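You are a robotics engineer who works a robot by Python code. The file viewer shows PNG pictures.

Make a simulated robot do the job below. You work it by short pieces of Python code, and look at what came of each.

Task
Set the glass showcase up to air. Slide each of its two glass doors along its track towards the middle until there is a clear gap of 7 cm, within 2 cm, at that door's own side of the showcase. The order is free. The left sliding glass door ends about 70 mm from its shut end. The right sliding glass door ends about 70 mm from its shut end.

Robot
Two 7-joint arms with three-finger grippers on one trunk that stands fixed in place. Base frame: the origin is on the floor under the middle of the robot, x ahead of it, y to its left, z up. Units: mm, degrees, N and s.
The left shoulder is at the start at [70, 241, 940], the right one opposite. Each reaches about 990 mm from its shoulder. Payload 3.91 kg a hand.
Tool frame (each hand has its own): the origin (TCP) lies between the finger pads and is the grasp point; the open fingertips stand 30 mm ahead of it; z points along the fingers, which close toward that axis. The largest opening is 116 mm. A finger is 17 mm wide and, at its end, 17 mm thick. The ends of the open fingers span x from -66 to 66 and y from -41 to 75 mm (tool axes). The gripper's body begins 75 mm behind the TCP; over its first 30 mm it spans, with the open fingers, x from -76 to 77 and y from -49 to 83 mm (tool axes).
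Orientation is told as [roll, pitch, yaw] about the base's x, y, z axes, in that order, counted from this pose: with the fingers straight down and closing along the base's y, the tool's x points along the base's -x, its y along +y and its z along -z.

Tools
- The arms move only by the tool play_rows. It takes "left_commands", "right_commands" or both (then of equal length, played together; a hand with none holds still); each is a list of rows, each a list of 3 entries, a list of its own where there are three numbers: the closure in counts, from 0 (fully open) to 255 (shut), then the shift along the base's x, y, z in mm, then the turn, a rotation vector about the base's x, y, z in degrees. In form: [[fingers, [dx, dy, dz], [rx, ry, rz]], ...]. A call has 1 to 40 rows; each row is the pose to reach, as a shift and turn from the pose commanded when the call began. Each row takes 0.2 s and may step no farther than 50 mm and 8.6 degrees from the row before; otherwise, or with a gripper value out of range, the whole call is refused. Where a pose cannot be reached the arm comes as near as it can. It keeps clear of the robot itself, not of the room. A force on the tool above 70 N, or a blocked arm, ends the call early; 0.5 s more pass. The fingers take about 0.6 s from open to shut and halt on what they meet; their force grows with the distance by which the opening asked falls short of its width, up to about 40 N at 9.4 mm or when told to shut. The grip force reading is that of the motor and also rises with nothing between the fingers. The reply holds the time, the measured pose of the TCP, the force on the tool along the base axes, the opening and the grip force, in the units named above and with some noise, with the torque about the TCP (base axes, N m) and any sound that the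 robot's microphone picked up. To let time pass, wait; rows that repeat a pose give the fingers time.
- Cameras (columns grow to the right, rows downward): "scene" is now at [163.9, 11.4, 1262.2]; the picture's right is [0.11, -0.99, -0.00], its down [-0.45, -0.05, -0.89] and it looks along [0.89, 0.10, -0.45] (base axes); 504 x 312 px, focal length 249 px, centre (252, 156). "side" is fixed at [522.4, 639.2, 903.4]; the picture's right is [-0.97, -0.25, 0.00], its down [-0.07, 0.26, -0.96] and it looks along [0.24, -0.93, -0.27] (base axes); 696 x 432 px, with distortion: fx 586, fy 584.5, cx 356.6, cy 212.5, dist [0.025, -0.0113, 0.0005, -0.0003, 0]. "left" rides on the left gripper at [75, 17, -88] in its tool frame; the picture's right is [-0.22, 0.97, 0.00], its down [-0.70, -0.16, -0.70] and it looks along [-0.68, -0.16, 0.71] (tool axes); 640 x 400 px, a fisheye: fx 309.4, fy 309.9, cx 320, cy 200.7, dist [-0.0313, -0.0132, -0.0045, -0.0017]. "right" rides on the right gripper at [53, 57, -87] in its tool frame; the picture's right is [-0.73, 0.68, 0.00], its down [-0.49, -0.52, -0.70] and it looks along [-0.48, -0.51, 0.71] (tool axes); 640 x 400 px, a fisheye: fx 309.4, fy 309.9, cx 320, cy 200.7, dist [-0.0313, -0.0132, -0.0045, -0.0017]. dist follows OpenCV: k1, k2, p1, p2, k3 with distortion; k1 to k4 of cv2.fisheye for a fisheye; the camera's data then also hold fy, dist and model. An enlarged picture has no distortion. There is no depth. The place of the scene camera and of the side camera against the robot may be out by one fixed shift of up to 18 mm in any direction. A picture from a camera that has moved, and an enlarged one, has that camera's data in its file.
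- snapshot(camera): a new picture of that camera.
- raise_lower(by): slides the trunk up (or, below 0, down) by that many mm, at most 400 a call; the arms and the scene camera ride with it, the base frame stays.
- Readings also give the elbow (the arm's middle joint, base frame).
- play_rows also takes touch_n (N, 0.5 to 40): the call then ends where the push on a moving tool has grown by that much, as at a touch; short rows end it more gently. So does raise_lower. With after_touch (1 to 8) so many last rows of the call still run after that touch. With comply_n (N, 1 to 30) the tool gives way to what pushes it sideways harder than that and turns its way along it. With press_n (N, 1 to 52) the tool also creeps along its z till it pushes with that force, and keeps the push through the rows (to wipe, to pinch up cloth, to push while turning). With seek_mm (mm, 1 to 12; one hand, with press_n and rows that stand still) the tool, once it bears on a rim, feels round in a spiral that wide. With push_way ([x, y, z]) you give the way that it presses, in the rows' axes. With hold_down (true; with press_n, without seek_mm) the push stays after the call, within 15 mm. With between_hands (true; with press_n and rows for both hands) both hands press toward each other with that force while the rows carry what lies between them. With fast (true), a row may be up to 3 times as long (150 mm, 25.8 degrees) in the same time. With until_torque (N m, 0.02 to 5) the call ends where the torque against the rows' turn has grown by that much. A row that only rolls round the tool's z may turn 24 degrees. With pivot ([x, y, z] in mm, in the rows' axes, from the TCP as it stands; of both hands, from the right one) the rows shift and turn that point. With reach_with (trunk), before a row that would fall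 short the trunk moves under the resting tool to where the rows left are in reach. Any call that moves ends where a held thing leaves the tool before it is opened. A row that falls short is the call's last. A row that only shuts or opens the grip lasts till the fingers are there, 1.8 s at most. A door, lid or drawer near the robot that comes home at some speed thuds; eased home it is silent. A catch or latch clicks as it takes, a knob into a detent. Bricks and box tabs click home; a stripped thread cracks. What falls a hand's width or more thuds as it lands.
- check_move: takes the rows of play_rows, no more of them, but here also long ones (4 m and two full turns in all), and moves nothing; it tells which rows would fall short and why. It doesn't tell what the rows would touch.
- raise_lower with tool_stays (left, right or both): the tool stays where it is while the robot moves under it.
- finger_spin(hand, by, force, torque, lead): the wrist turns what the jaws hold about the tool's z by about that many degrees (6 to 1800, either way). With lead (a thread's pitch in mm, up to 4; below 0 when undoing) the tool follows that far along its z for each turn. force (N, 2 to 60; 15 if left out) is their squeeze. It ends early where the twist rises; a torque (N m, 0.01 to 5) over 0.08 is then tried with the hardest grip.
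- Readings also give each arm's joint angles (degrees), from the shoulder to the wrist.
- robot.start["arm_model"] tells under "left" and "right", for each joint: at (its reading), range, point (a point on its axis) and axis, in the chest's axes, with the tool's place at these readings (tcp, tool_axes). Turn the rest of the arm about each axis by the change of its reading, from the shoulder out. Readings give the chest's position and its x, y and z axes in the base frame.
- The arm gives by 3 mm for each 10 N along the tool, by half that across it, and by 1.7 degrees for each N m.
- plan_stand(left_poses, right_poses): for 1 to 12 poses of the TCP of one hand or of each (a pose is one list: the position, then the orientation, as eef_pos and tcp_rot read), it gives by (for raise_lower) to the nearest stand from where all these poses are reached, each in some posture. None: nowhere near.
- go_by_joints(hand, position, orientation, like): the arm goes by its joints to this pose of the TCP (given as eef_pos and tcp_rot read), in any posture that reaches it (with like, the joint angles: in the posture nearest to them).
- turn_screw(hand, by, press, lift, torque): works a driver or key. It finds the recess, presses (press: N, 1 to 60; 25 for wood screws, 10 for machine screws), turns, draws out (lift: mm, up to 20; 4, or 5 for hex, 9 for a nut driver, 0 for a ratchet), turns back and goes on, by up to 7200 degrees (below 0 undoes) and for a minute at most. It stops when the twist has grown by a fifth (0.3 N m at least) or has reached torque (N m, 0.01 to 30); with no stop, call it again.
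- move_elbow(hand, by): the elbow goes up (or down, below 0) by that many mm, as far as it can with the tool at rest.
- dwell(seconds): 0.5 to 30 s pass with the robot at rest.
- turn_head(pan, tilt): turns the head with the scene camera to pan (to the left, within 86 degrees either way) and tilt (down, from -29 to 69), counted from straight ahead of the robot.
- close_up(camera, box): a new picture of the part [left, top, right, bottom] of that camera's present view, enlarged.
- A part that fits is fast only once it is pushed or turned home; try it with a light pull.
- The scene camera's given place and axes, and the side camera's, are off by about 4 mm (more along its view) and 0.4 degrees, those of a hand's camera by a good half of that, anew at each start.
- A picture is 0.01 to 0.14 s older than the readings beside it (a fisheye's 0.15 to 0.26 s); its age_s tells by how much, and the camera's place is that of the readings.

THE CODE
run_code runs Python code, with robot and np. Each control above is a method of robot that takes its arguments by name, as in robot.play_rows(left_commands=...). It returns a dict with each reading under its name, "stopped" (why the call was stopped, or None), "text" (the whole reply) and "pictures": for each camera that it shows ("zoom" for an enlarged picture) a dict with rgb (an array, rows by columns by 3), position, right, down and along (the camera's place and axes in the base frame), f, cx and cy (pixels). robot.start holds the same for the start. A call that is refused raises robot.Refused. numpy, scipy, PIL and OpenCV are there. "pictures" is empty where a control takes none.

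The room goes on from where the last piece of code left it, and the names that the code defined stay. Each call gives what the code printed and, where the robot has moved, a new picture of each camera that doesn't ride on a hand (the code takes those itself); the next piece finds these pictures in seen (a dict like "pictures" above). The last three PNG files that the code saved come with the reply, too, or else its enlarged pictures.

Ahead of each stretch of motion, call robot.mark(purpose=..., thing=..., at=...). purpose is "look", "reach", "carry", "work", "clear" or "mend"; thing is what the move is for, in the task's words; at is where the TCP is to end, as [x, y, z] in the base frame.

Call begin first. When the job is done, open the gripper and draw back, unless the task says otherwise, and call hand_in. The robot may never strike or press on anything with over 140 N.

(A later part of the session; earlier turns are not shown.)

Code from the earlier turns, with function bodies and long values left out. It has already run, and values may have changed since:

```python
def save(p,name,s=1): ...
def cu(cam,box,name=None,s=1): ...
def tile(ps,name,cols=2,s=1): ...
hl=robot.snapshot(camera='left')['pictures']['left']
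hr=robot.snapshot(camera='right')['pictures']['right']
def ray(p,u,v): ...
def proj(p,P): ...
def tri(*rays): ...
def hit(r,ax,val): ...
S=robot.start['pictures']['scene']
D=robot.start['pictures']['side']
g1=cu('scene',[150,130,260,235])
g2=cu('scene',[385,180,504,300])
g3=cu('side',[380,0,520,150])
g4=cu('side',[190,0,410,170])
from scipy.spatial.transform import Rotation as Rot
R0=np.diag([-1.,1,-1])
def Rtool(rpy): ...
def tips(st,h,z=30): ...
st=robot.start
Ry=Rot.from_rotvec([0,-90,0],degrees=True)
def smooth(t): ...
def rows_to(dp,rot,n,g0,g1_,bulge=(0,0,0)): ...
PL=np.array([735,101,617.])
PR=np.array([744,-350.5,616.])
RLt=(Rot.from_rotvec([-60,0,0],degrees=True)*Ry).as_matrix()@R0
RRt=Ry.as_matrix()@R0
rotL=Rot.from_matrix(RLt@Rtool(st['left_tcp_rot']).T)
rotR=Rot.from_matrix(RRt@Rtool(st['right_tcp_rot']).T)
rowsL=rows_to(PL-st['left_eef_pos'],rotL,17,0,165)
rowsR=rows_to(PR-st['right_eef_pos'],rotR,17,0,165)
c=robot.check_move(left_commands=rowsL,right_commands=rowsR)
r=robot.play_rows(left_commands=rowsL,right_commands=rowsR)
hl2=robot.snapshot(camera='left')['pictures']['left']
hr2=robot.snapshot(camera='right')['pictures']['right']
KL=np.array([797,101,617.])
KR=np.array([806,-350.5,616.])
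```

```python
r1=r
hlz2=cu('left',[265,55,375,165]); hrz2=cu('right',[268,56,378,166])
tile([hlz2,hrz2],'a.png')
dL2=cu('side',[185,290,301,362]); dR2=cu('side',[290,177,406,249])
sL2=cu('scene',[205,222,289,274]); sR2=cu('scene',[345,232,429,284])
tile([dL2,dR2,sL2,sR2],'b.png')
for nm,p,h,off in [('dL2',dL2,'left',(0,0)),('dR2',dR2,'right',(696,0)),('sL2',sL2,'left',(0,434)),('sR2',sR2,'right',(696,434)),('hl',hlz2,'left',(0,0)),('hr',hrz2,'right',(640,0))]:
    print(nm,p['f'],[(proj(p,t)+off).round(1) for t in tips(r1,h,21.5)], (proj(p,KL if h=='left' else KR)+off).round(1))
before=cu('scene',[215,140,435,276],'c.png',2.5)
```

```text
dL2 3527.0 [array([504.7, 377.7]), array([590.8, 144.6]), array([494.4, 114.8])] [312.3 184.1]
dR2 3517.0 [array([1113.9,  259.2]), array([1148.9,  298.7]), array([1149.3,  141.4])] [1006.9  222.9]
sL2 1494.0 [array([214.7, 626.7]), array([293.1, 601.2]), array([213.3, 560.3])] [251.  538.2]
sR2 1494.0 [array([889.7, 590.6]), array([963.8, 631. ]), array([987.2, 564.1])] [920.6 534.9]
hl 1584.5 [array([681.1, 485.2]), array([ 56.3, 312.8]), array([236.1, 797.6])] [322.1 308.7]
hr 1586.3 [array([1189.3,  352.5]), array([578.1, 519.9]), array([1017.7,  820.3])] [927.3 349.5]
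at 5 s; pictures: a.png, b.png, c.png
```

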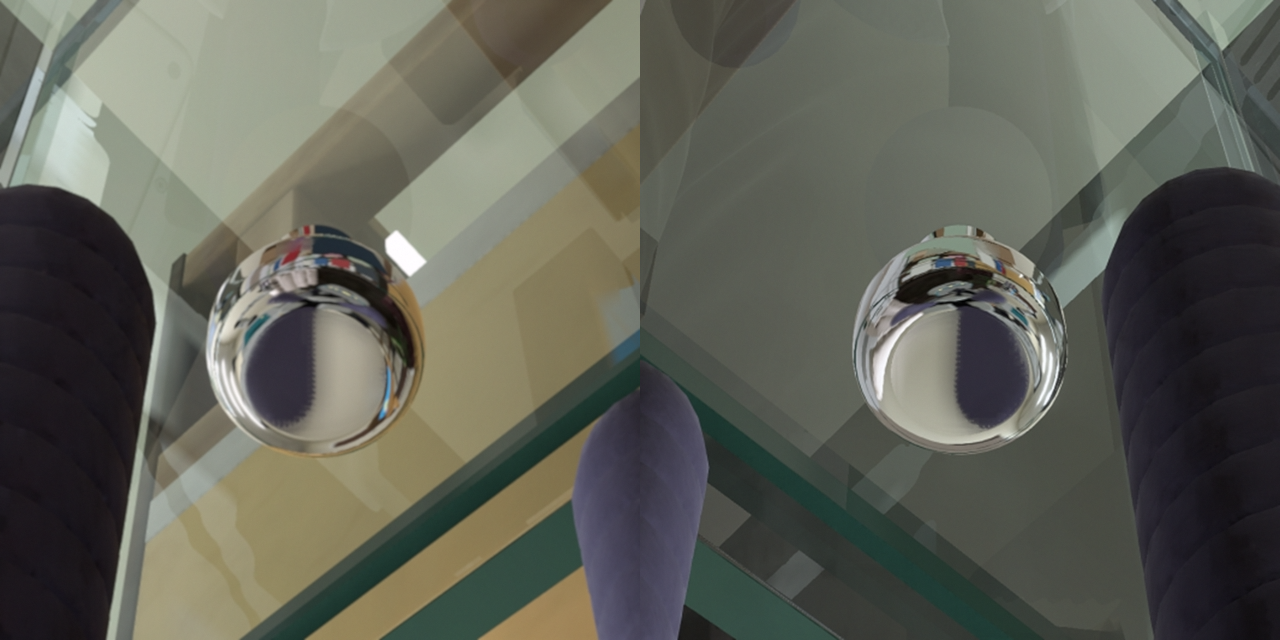

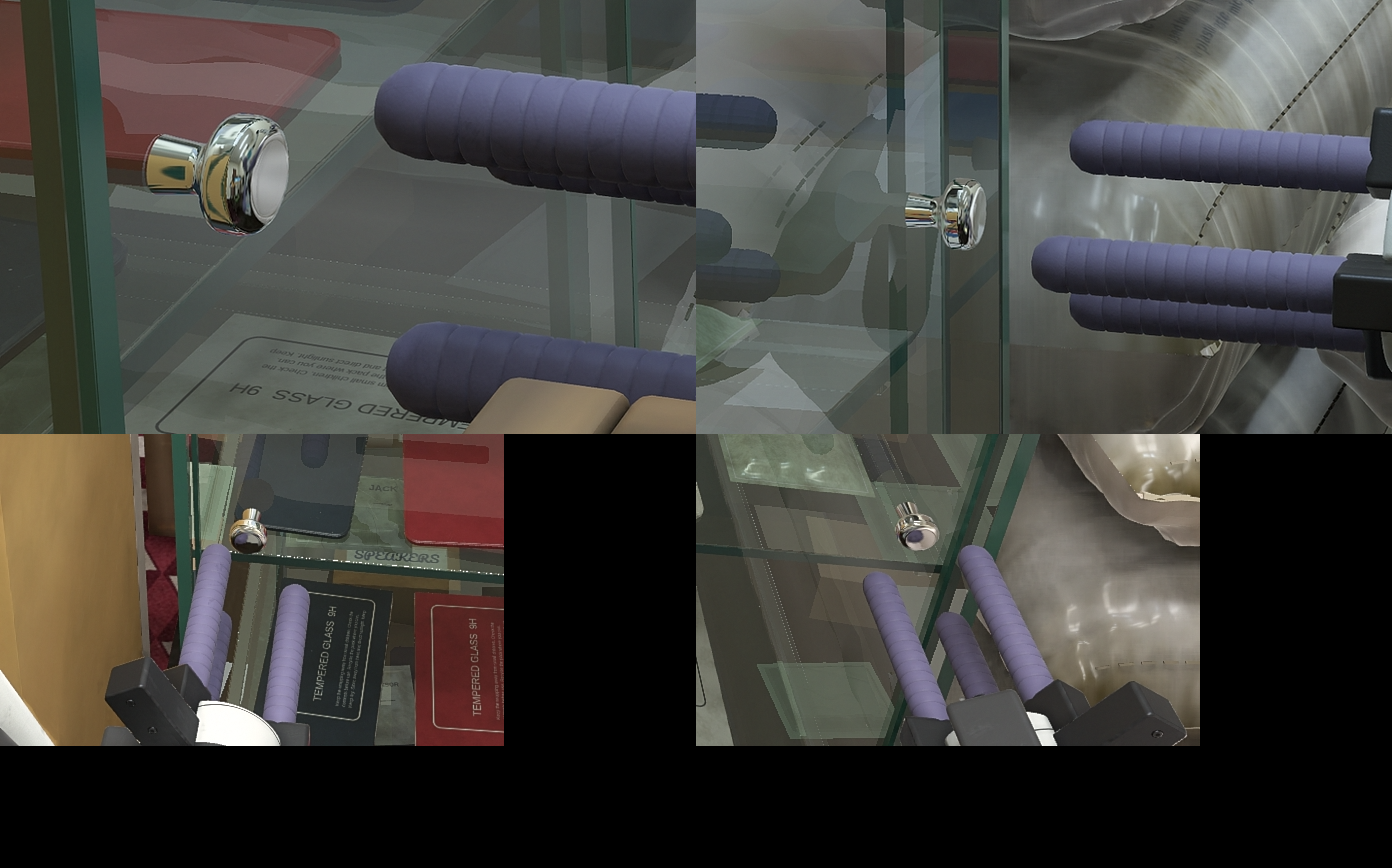

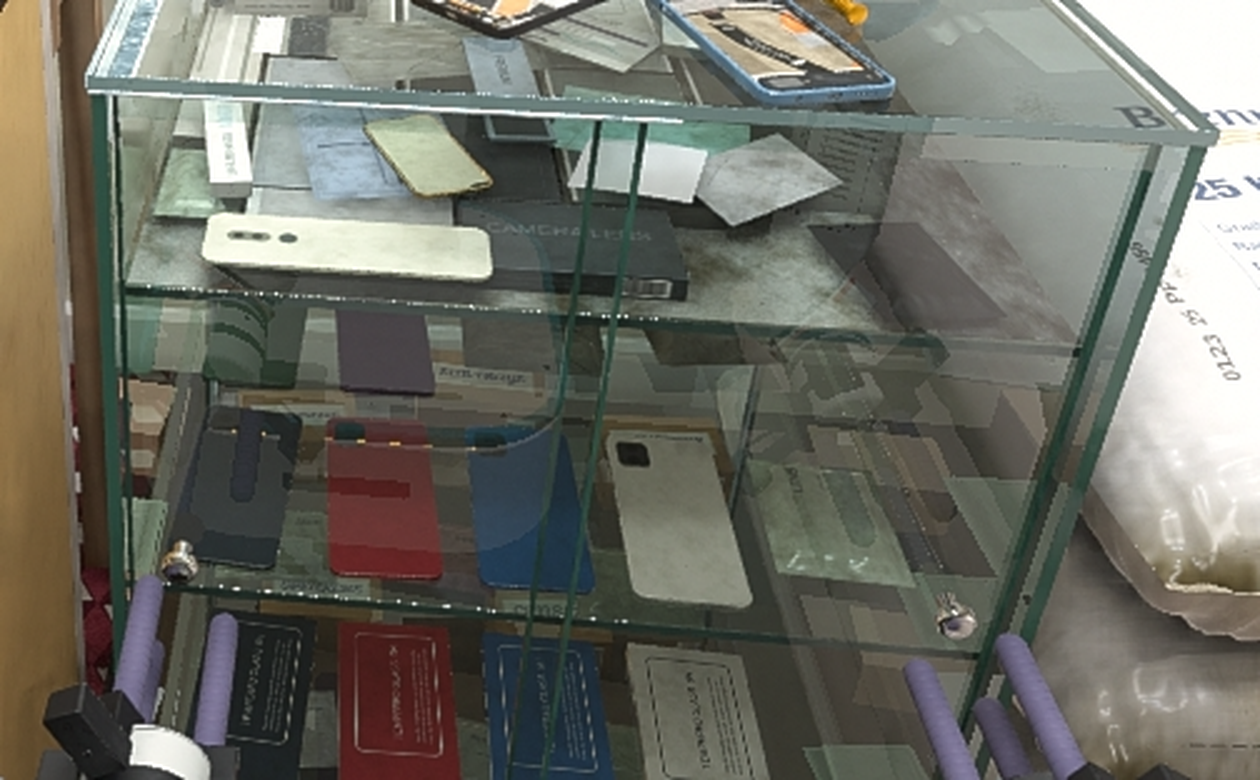

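```python
print('L head',tri(ray(dL2,242+72,174+6.5),ray(sL2,248-2,537-434+1)), tri(ray(dL2,242+72,174+6.5),ray(sL2,248-2,537-434+1),ray(hlz2,316+8,346)))
print('L base',tri(ray(dL2,156+72,162+6.5),ray(sL2,252-2,514-434+1)))
print('R head',tri(ray(dR2,964+53-696,214-5),ray(sR2,917+13-696,530-434+4)), tri(ray(dR2,964+53-696,214-5),ray(sR2,917+13-696,530-434+4),ray(hrz2,960-640-25,345)))
print('R base',tri(ray(dR2,908+53-696,210-5),ray(sR2,904+13-696,507-434+4)))
# door edges and side panels from the hand cameras
for nm,p,uv,x in [('Ldoor edge',hlz2,(450,497),815),('L panel inner',hlz2,(540,556),803),('Rdoor edge',hrz2,(850-640,500),823),('R panel inner',hrz2,(780-640,590),801)]:
    print(nm,hit(ray(p,*uv),0,x))
for nm,uv,x in [('L door outer',(118,200),821),('L door inner',(630,200),821),('R door inner',(587,200),830),('R door outer',(1120,250),830)]:
    print(nm,hit(ray(before,uv[0]/2.5,uv[1]/2.5),0,x))
```

```text
L head (array([795.1, 103.5, 619. ]), [0.2, 0.2]) (array([795.2, 103.5, 619. ]), [0.2, 0.2, 0.1])
L base (array([812.4, 103.5, 619.5]), [0.0, 0.0])
R head (array([ 803.6, -353.9,  619.7]), [0.1, 0.1]) (array([ 804.7, -352.4,  618.4]), [2.1, 2.0, 3.7])
R base (array([ 820.7, -352.7,  619.7]), [0.6, 0.6])
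Ldoor edge [815.  136.9 628.8]
L panel inner [803.  144.3 621.7]
Rdoor edge [ 823.  -378.5  628.7]
R panel inner [ 801.  -381.2  622. ]
L door outer [821.  136.8 860.2]
L door inner [ 821.  -133.4  878. ]
R door inner [ 830.  -113.3  871.3]
R door outer [ 830.  -383.2  859.1]
at 5 s; pictures: none, as the robot has not moved
```

```python
def brief(r):
    print('stopped:',r['stopped'],'t',r['time_s'])
    for h in ('left','right'): print(h,r[h+'_eef_pos'],r[h+'_tcp_rot'],'F',r[h+'_wrist_force'],'T',r[h+'_wrist_torque'],'w',r[h+'_width'],r[h+'_grip_force'])
    for l in r['text'].split('\n'):
        if 'sound' in l or 'heard' in l: print(l)
dl=np.array([45.2,2.2,2.1]); dr=np.array([43.3,-3.8,3.6])
def appr(d): return [[165,[d[0]*s,d[1]*min(1,2*s),d[2]*min(1,2*s)],[0,0,0]] for s in (0.25,0.5,0.75,1.0)]
robot.mark(purpose='reach',thing='knobs of the left and right sliding glass doors',at=[778,103.5,619])
r=robot.play_rows(left_commands=appr(dl),right_commands=appr(dr),touch_n=6); brief(r)
if r['stopped'] is None:
    rows=[[200,[0,0,0],[0,0,0]],[222,[0,0,0],[0,0,0]]]
    r=robot.play_rows(left_commands=rows,right_commands=rows); brief(r)
r2=r
dL3=cu('side',[185,290,301,362]); dR3=cu('side',[290,177,406,249])
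hl3=robot.snapshot(camera='left')['pictures']['left']; hr3=robot.snapshot(camera='right')['pictures']['right']
tile([dL3,dR3,hl3,hr3],'a.png')
```

```text
stopped: None t 6.9
left [777.0, 105.1, 619.9] [-90.1, -30.4, 90.1] F [0.2, 0.0, 0.0] T [-0.05, -0.01, 0.01] w 41.5 0.0
right [787.9, -355.9, 619.0] [-87.8, -90.0, 87.4] F [-0.3, -0.3, -0.4] T [0.0, 0.0, 0.03] w 40.5 0.1
stopped: None t 12.7
left [776.8, 104.9, 619.9] [-90.0, -30.3, 90.0] F [-1.1, -2.8, 0.3] T [0.04, 0.01, -0.08] w 21.7 26.3
right [788.7, -354.0, 619.6] [-28.6, -89.9, 29.0] F [-0.9, 6.6, 0.9] T [-0.09, -0.02, 0.11] w 22.1 29.1
at 13 s; pictures: scene, side, a.png
```

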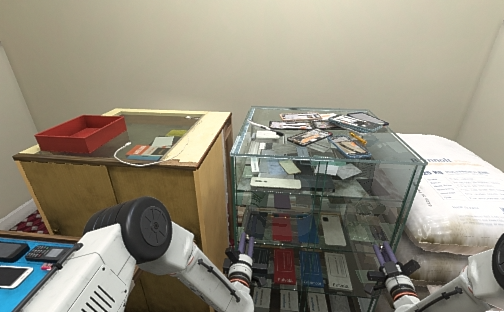

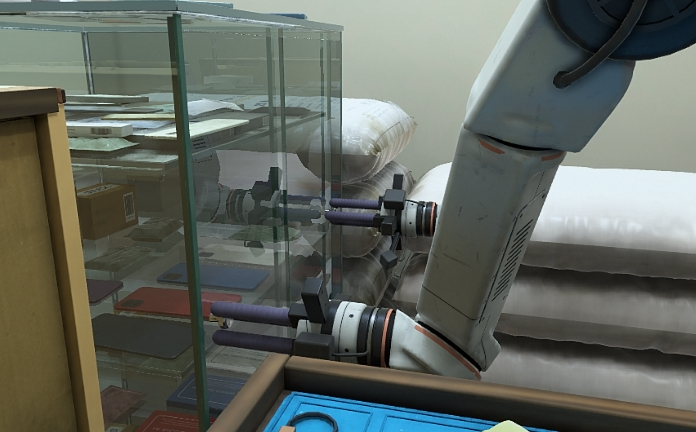

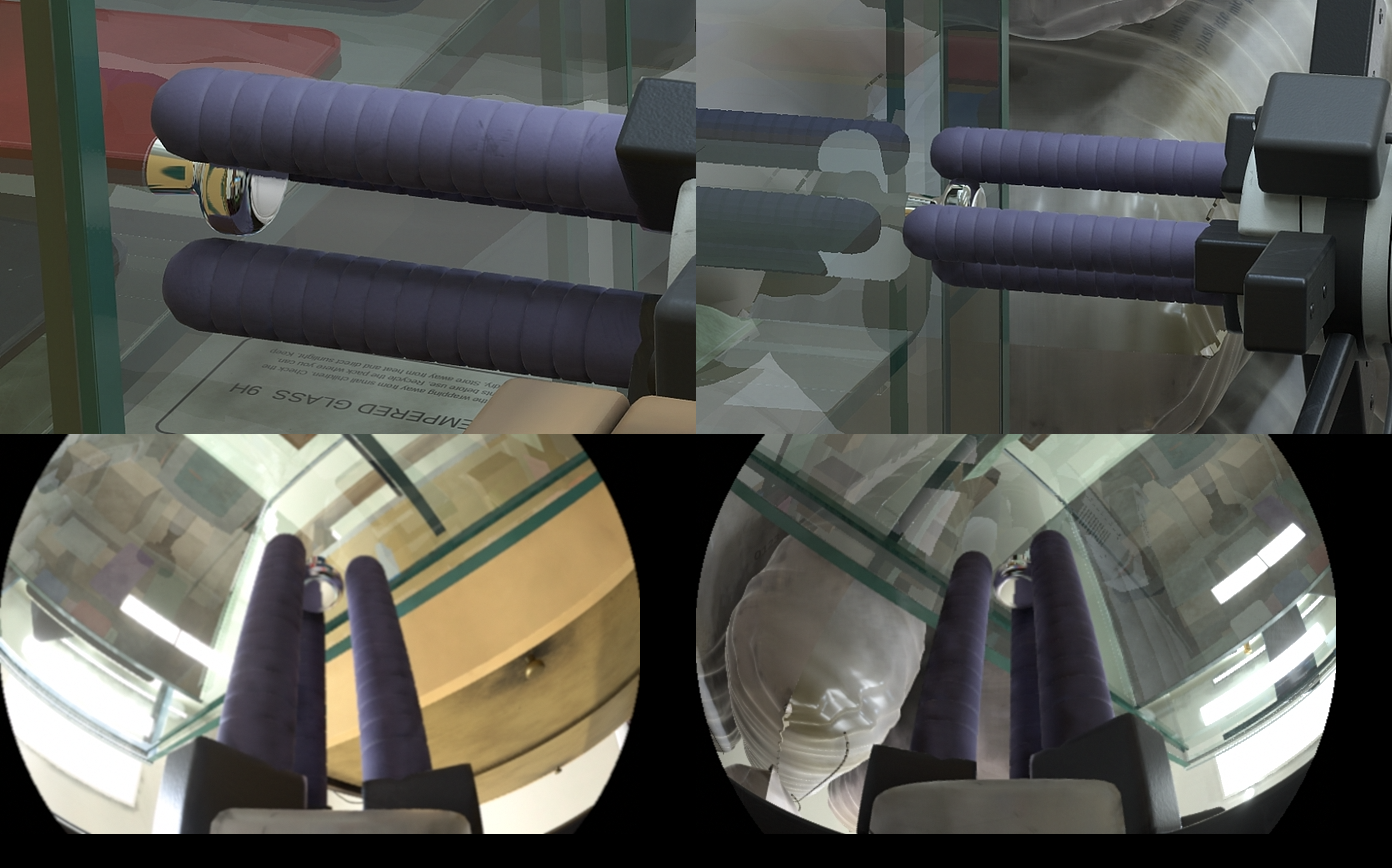

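```python
ss=[0.08,0.22,0.40,0.60,0.78,0.92,1.0]
rowsL=[[222,[0,-71*s,0],[0,0,0]] for s in ss]; rowsR=[[222,[0,72*s,0],[0,0,0]] for s in ss]
c=robot.check_move(left_commands=rowsL,right_commands=rowsR); print(c['text'])
assert 'every row is in reach' in c['text']
robot.mark(purpose='work',thing='left and right sliding glass doors',at=[777,35,620])
r=robot.play_rows(left_commands=rowsL,right_commands=rowsR,touch_n=35); brief(r); r3=r
after=cu('scene',[215,140,435,276],'c.png',2.5)
hl4=robot.snapshot(camera='left')['pictures']['left']; hr4=robot.snapshot(camera='right')['pictures']['right']
dL4=cu('side',[200,268,316,340]); dR4=cu('side',[275,188,391,260])
tile([dL4,dR4,hl4,hr4],'a.png')
```

```text
every row is in reach
stopped: None t 18.8
left [776.2, 35.5, 620.1] [-89.9, -30.3, 90.6] F [-2.5, 3.6, 0.4] T [0.09, -0.03, 0.17] w 21.8 24.6
right [788.4, -284.0, 619.3] [-3.9, -89.7, 3.3] F [-0.2, -2.5, 1.2] T [-0.05, 0.13, -0.13] w 21.8 26.6
at 19 s; pictures: scene, side, c.png, a.png
```

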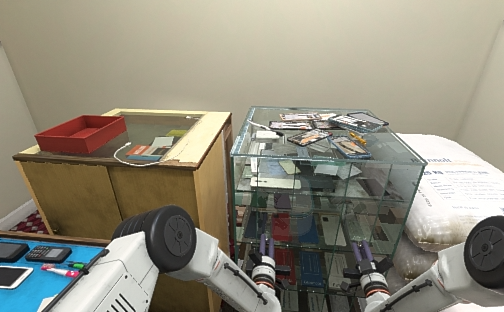

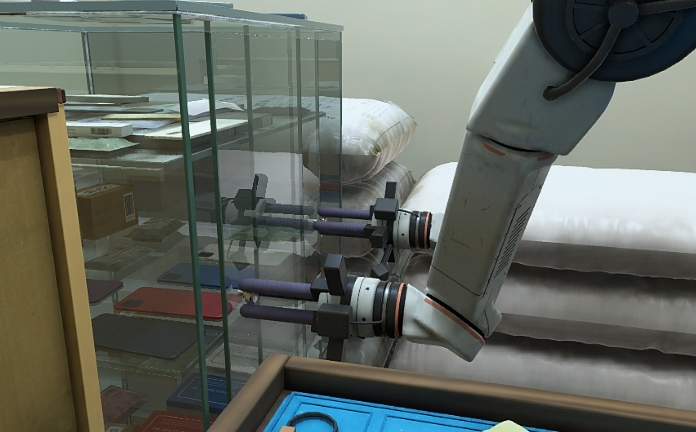

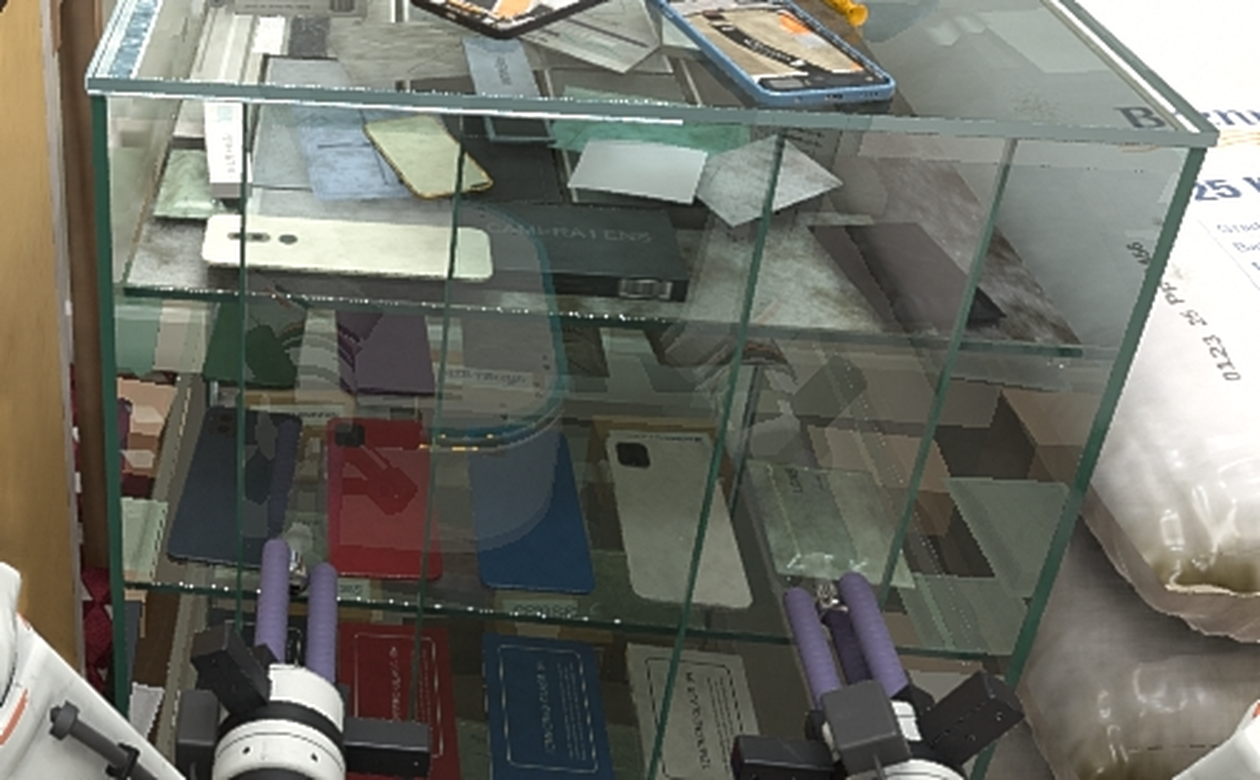

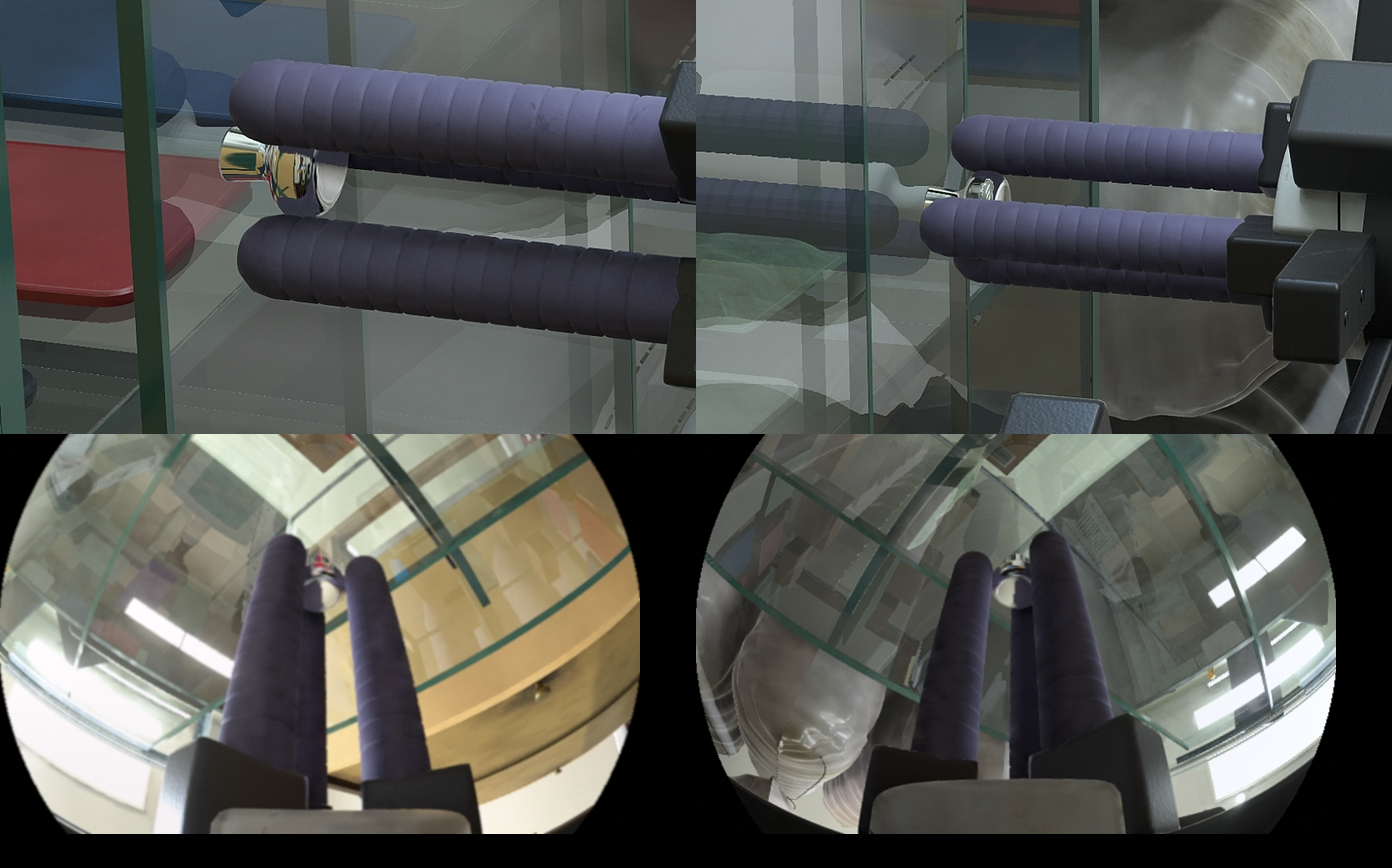

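```python
for nm,uv,x in [('L panel inner',(110,200),811),('L door outer',(241,200),821),('L door inner',(766,200),821),('R door inner',(456,200),830),('R door outer',(983,250),830),('R panel inner',(1154,250),811)]:
    print(nm,hit(ray(after,uv[0]/2.5,uv[1]/2.5),0,x))
```

```text
L panel inner [811.  139.2 866.5]
L door outer [821.   69.6 865.1]
L door inner [ 821.  -201.1  882.9]
R door inner [830.  -45.1 867.3]
R door outer [ 830.  -317.1  854.9]
R panel inner [ 811.  -387.6  872.3]
at 19 s; pictures: none, as the robot has not moved
```

```python
seq=[(160,0),(160,-8),(160,-25),(150,-50),(80,-78),(0,-102),(0,-118),(0,-125)]
rows=[[g,[x,0,0],[0,0,0]] for g,x in seq]
c=robot.check_move(left_commands=rows,right_commands=rows); print(c['text'], r3['left_elbow'], r3['right_elbow'])
assert 'every row is in reach' in c['text']
robot.mark(purpose='clear',thing='left and right sliding glass doors',at=[652,34,620])
r=robot.play_rows(left_commands=rows,right_commands=rows); brief(r)
final=cu('scene',[215,140,435,276],'c.png',2.5)
fL=cu('side',[200,268,316,340]); fR=cu('side',[275,188,391,260])
fsL=cu('scene',[225,213,309,265]); fsR=cu('scene',[320,222,404,274])
tile([fL,fR,fsL,fsR],'a.png')
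```

```text
every row is in reach [439.5, 208.7, 956.6] [426.9, -332.7, 990.3]
stopped: None t 21.1
left [653.1, 35.0, 620.2] [-89.9, -30.3, 90.1] F [-0.3, -0.8, 0.5] T [0.0, 0.02, 0.0] w 115.7 0.1
right [661.9, -282.2, 619.9] [58.0, -89.7, -58.0] F [0.5, 0.2, -0.3] T [0.03, -0.01, 0.01] w 115.6 0.1
at 21 s; pictures: scene, side, c.png, a.png
```

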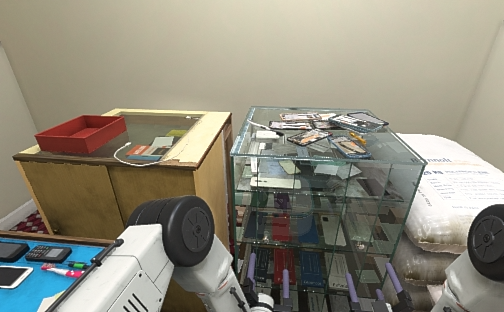

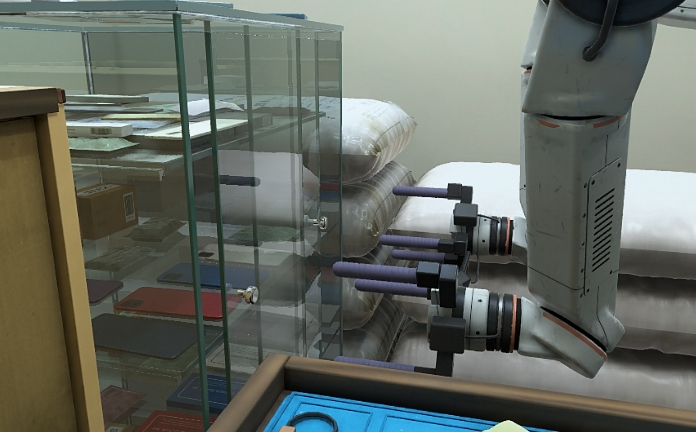

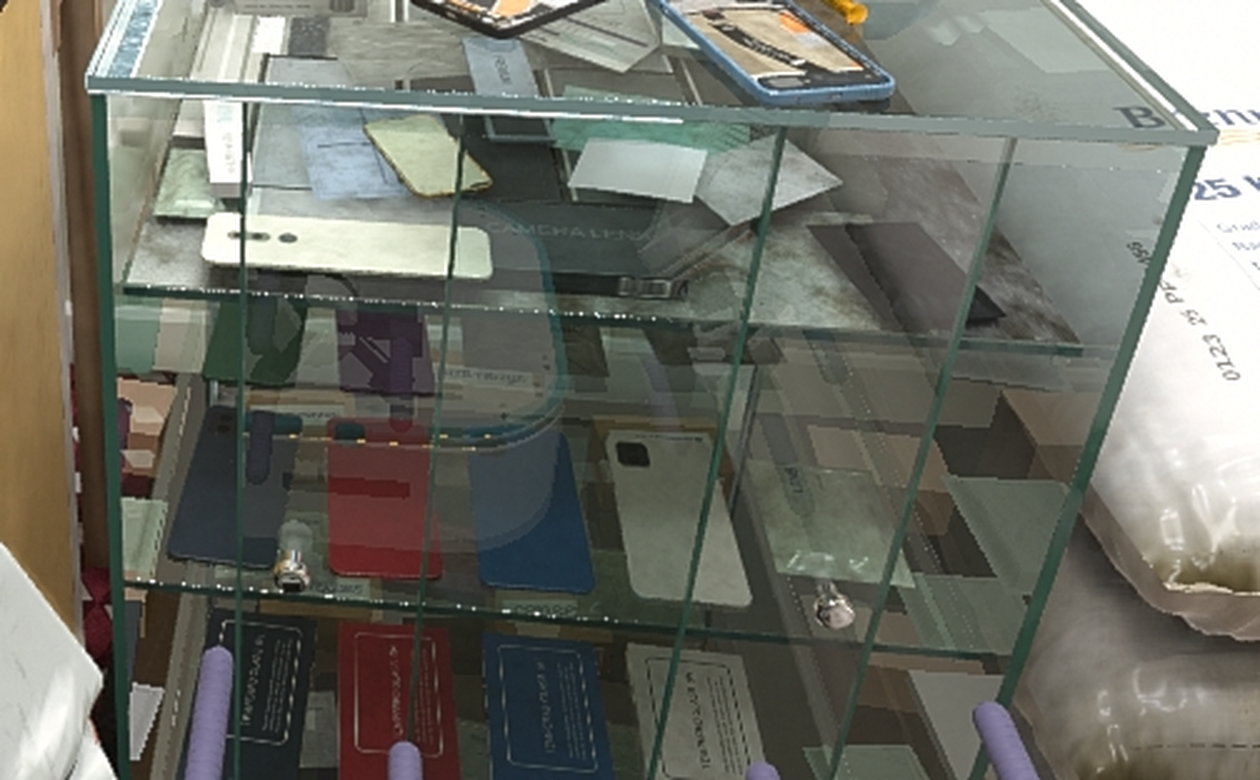

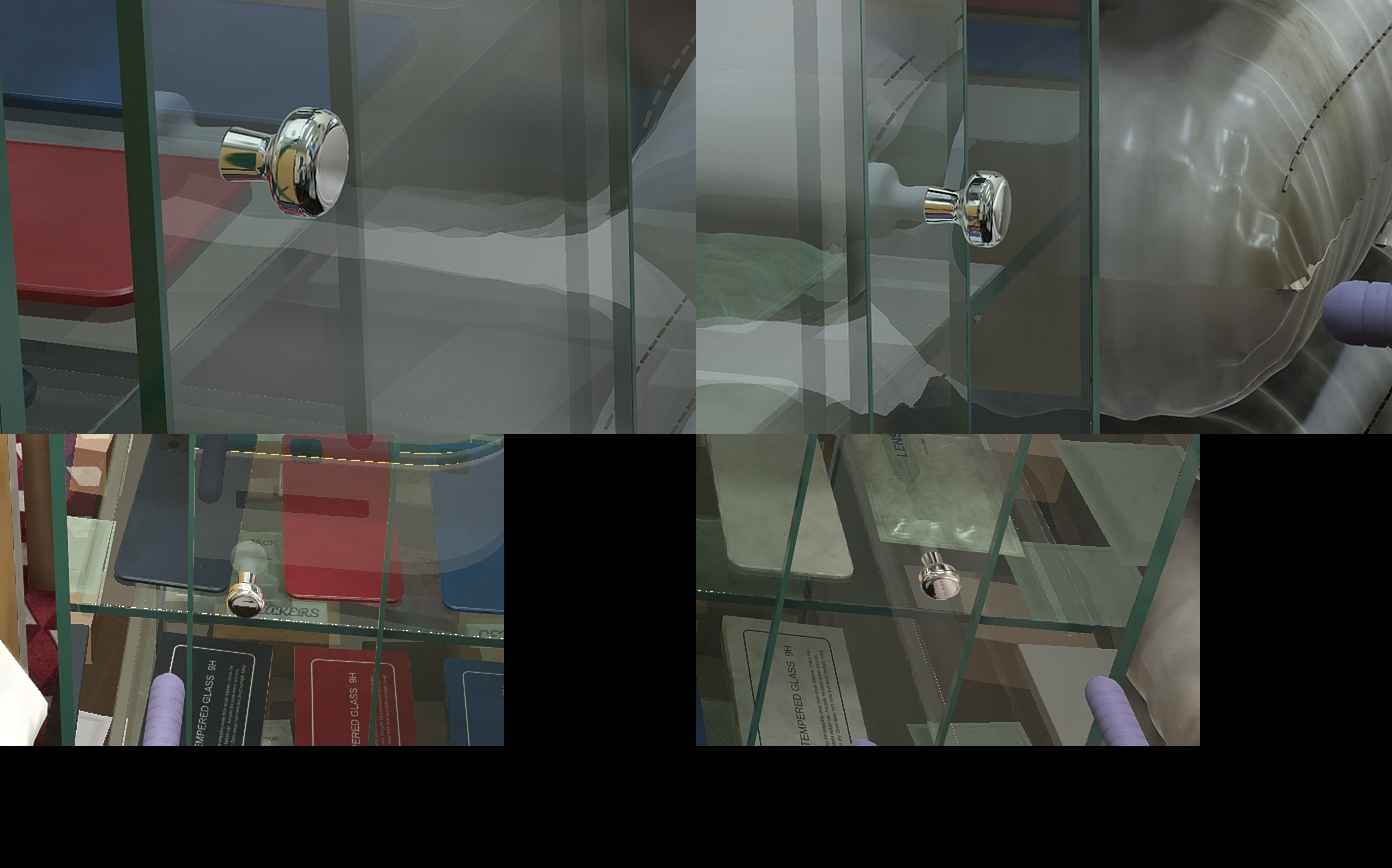

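Request:
hand_in()

```text
Handed in.
```

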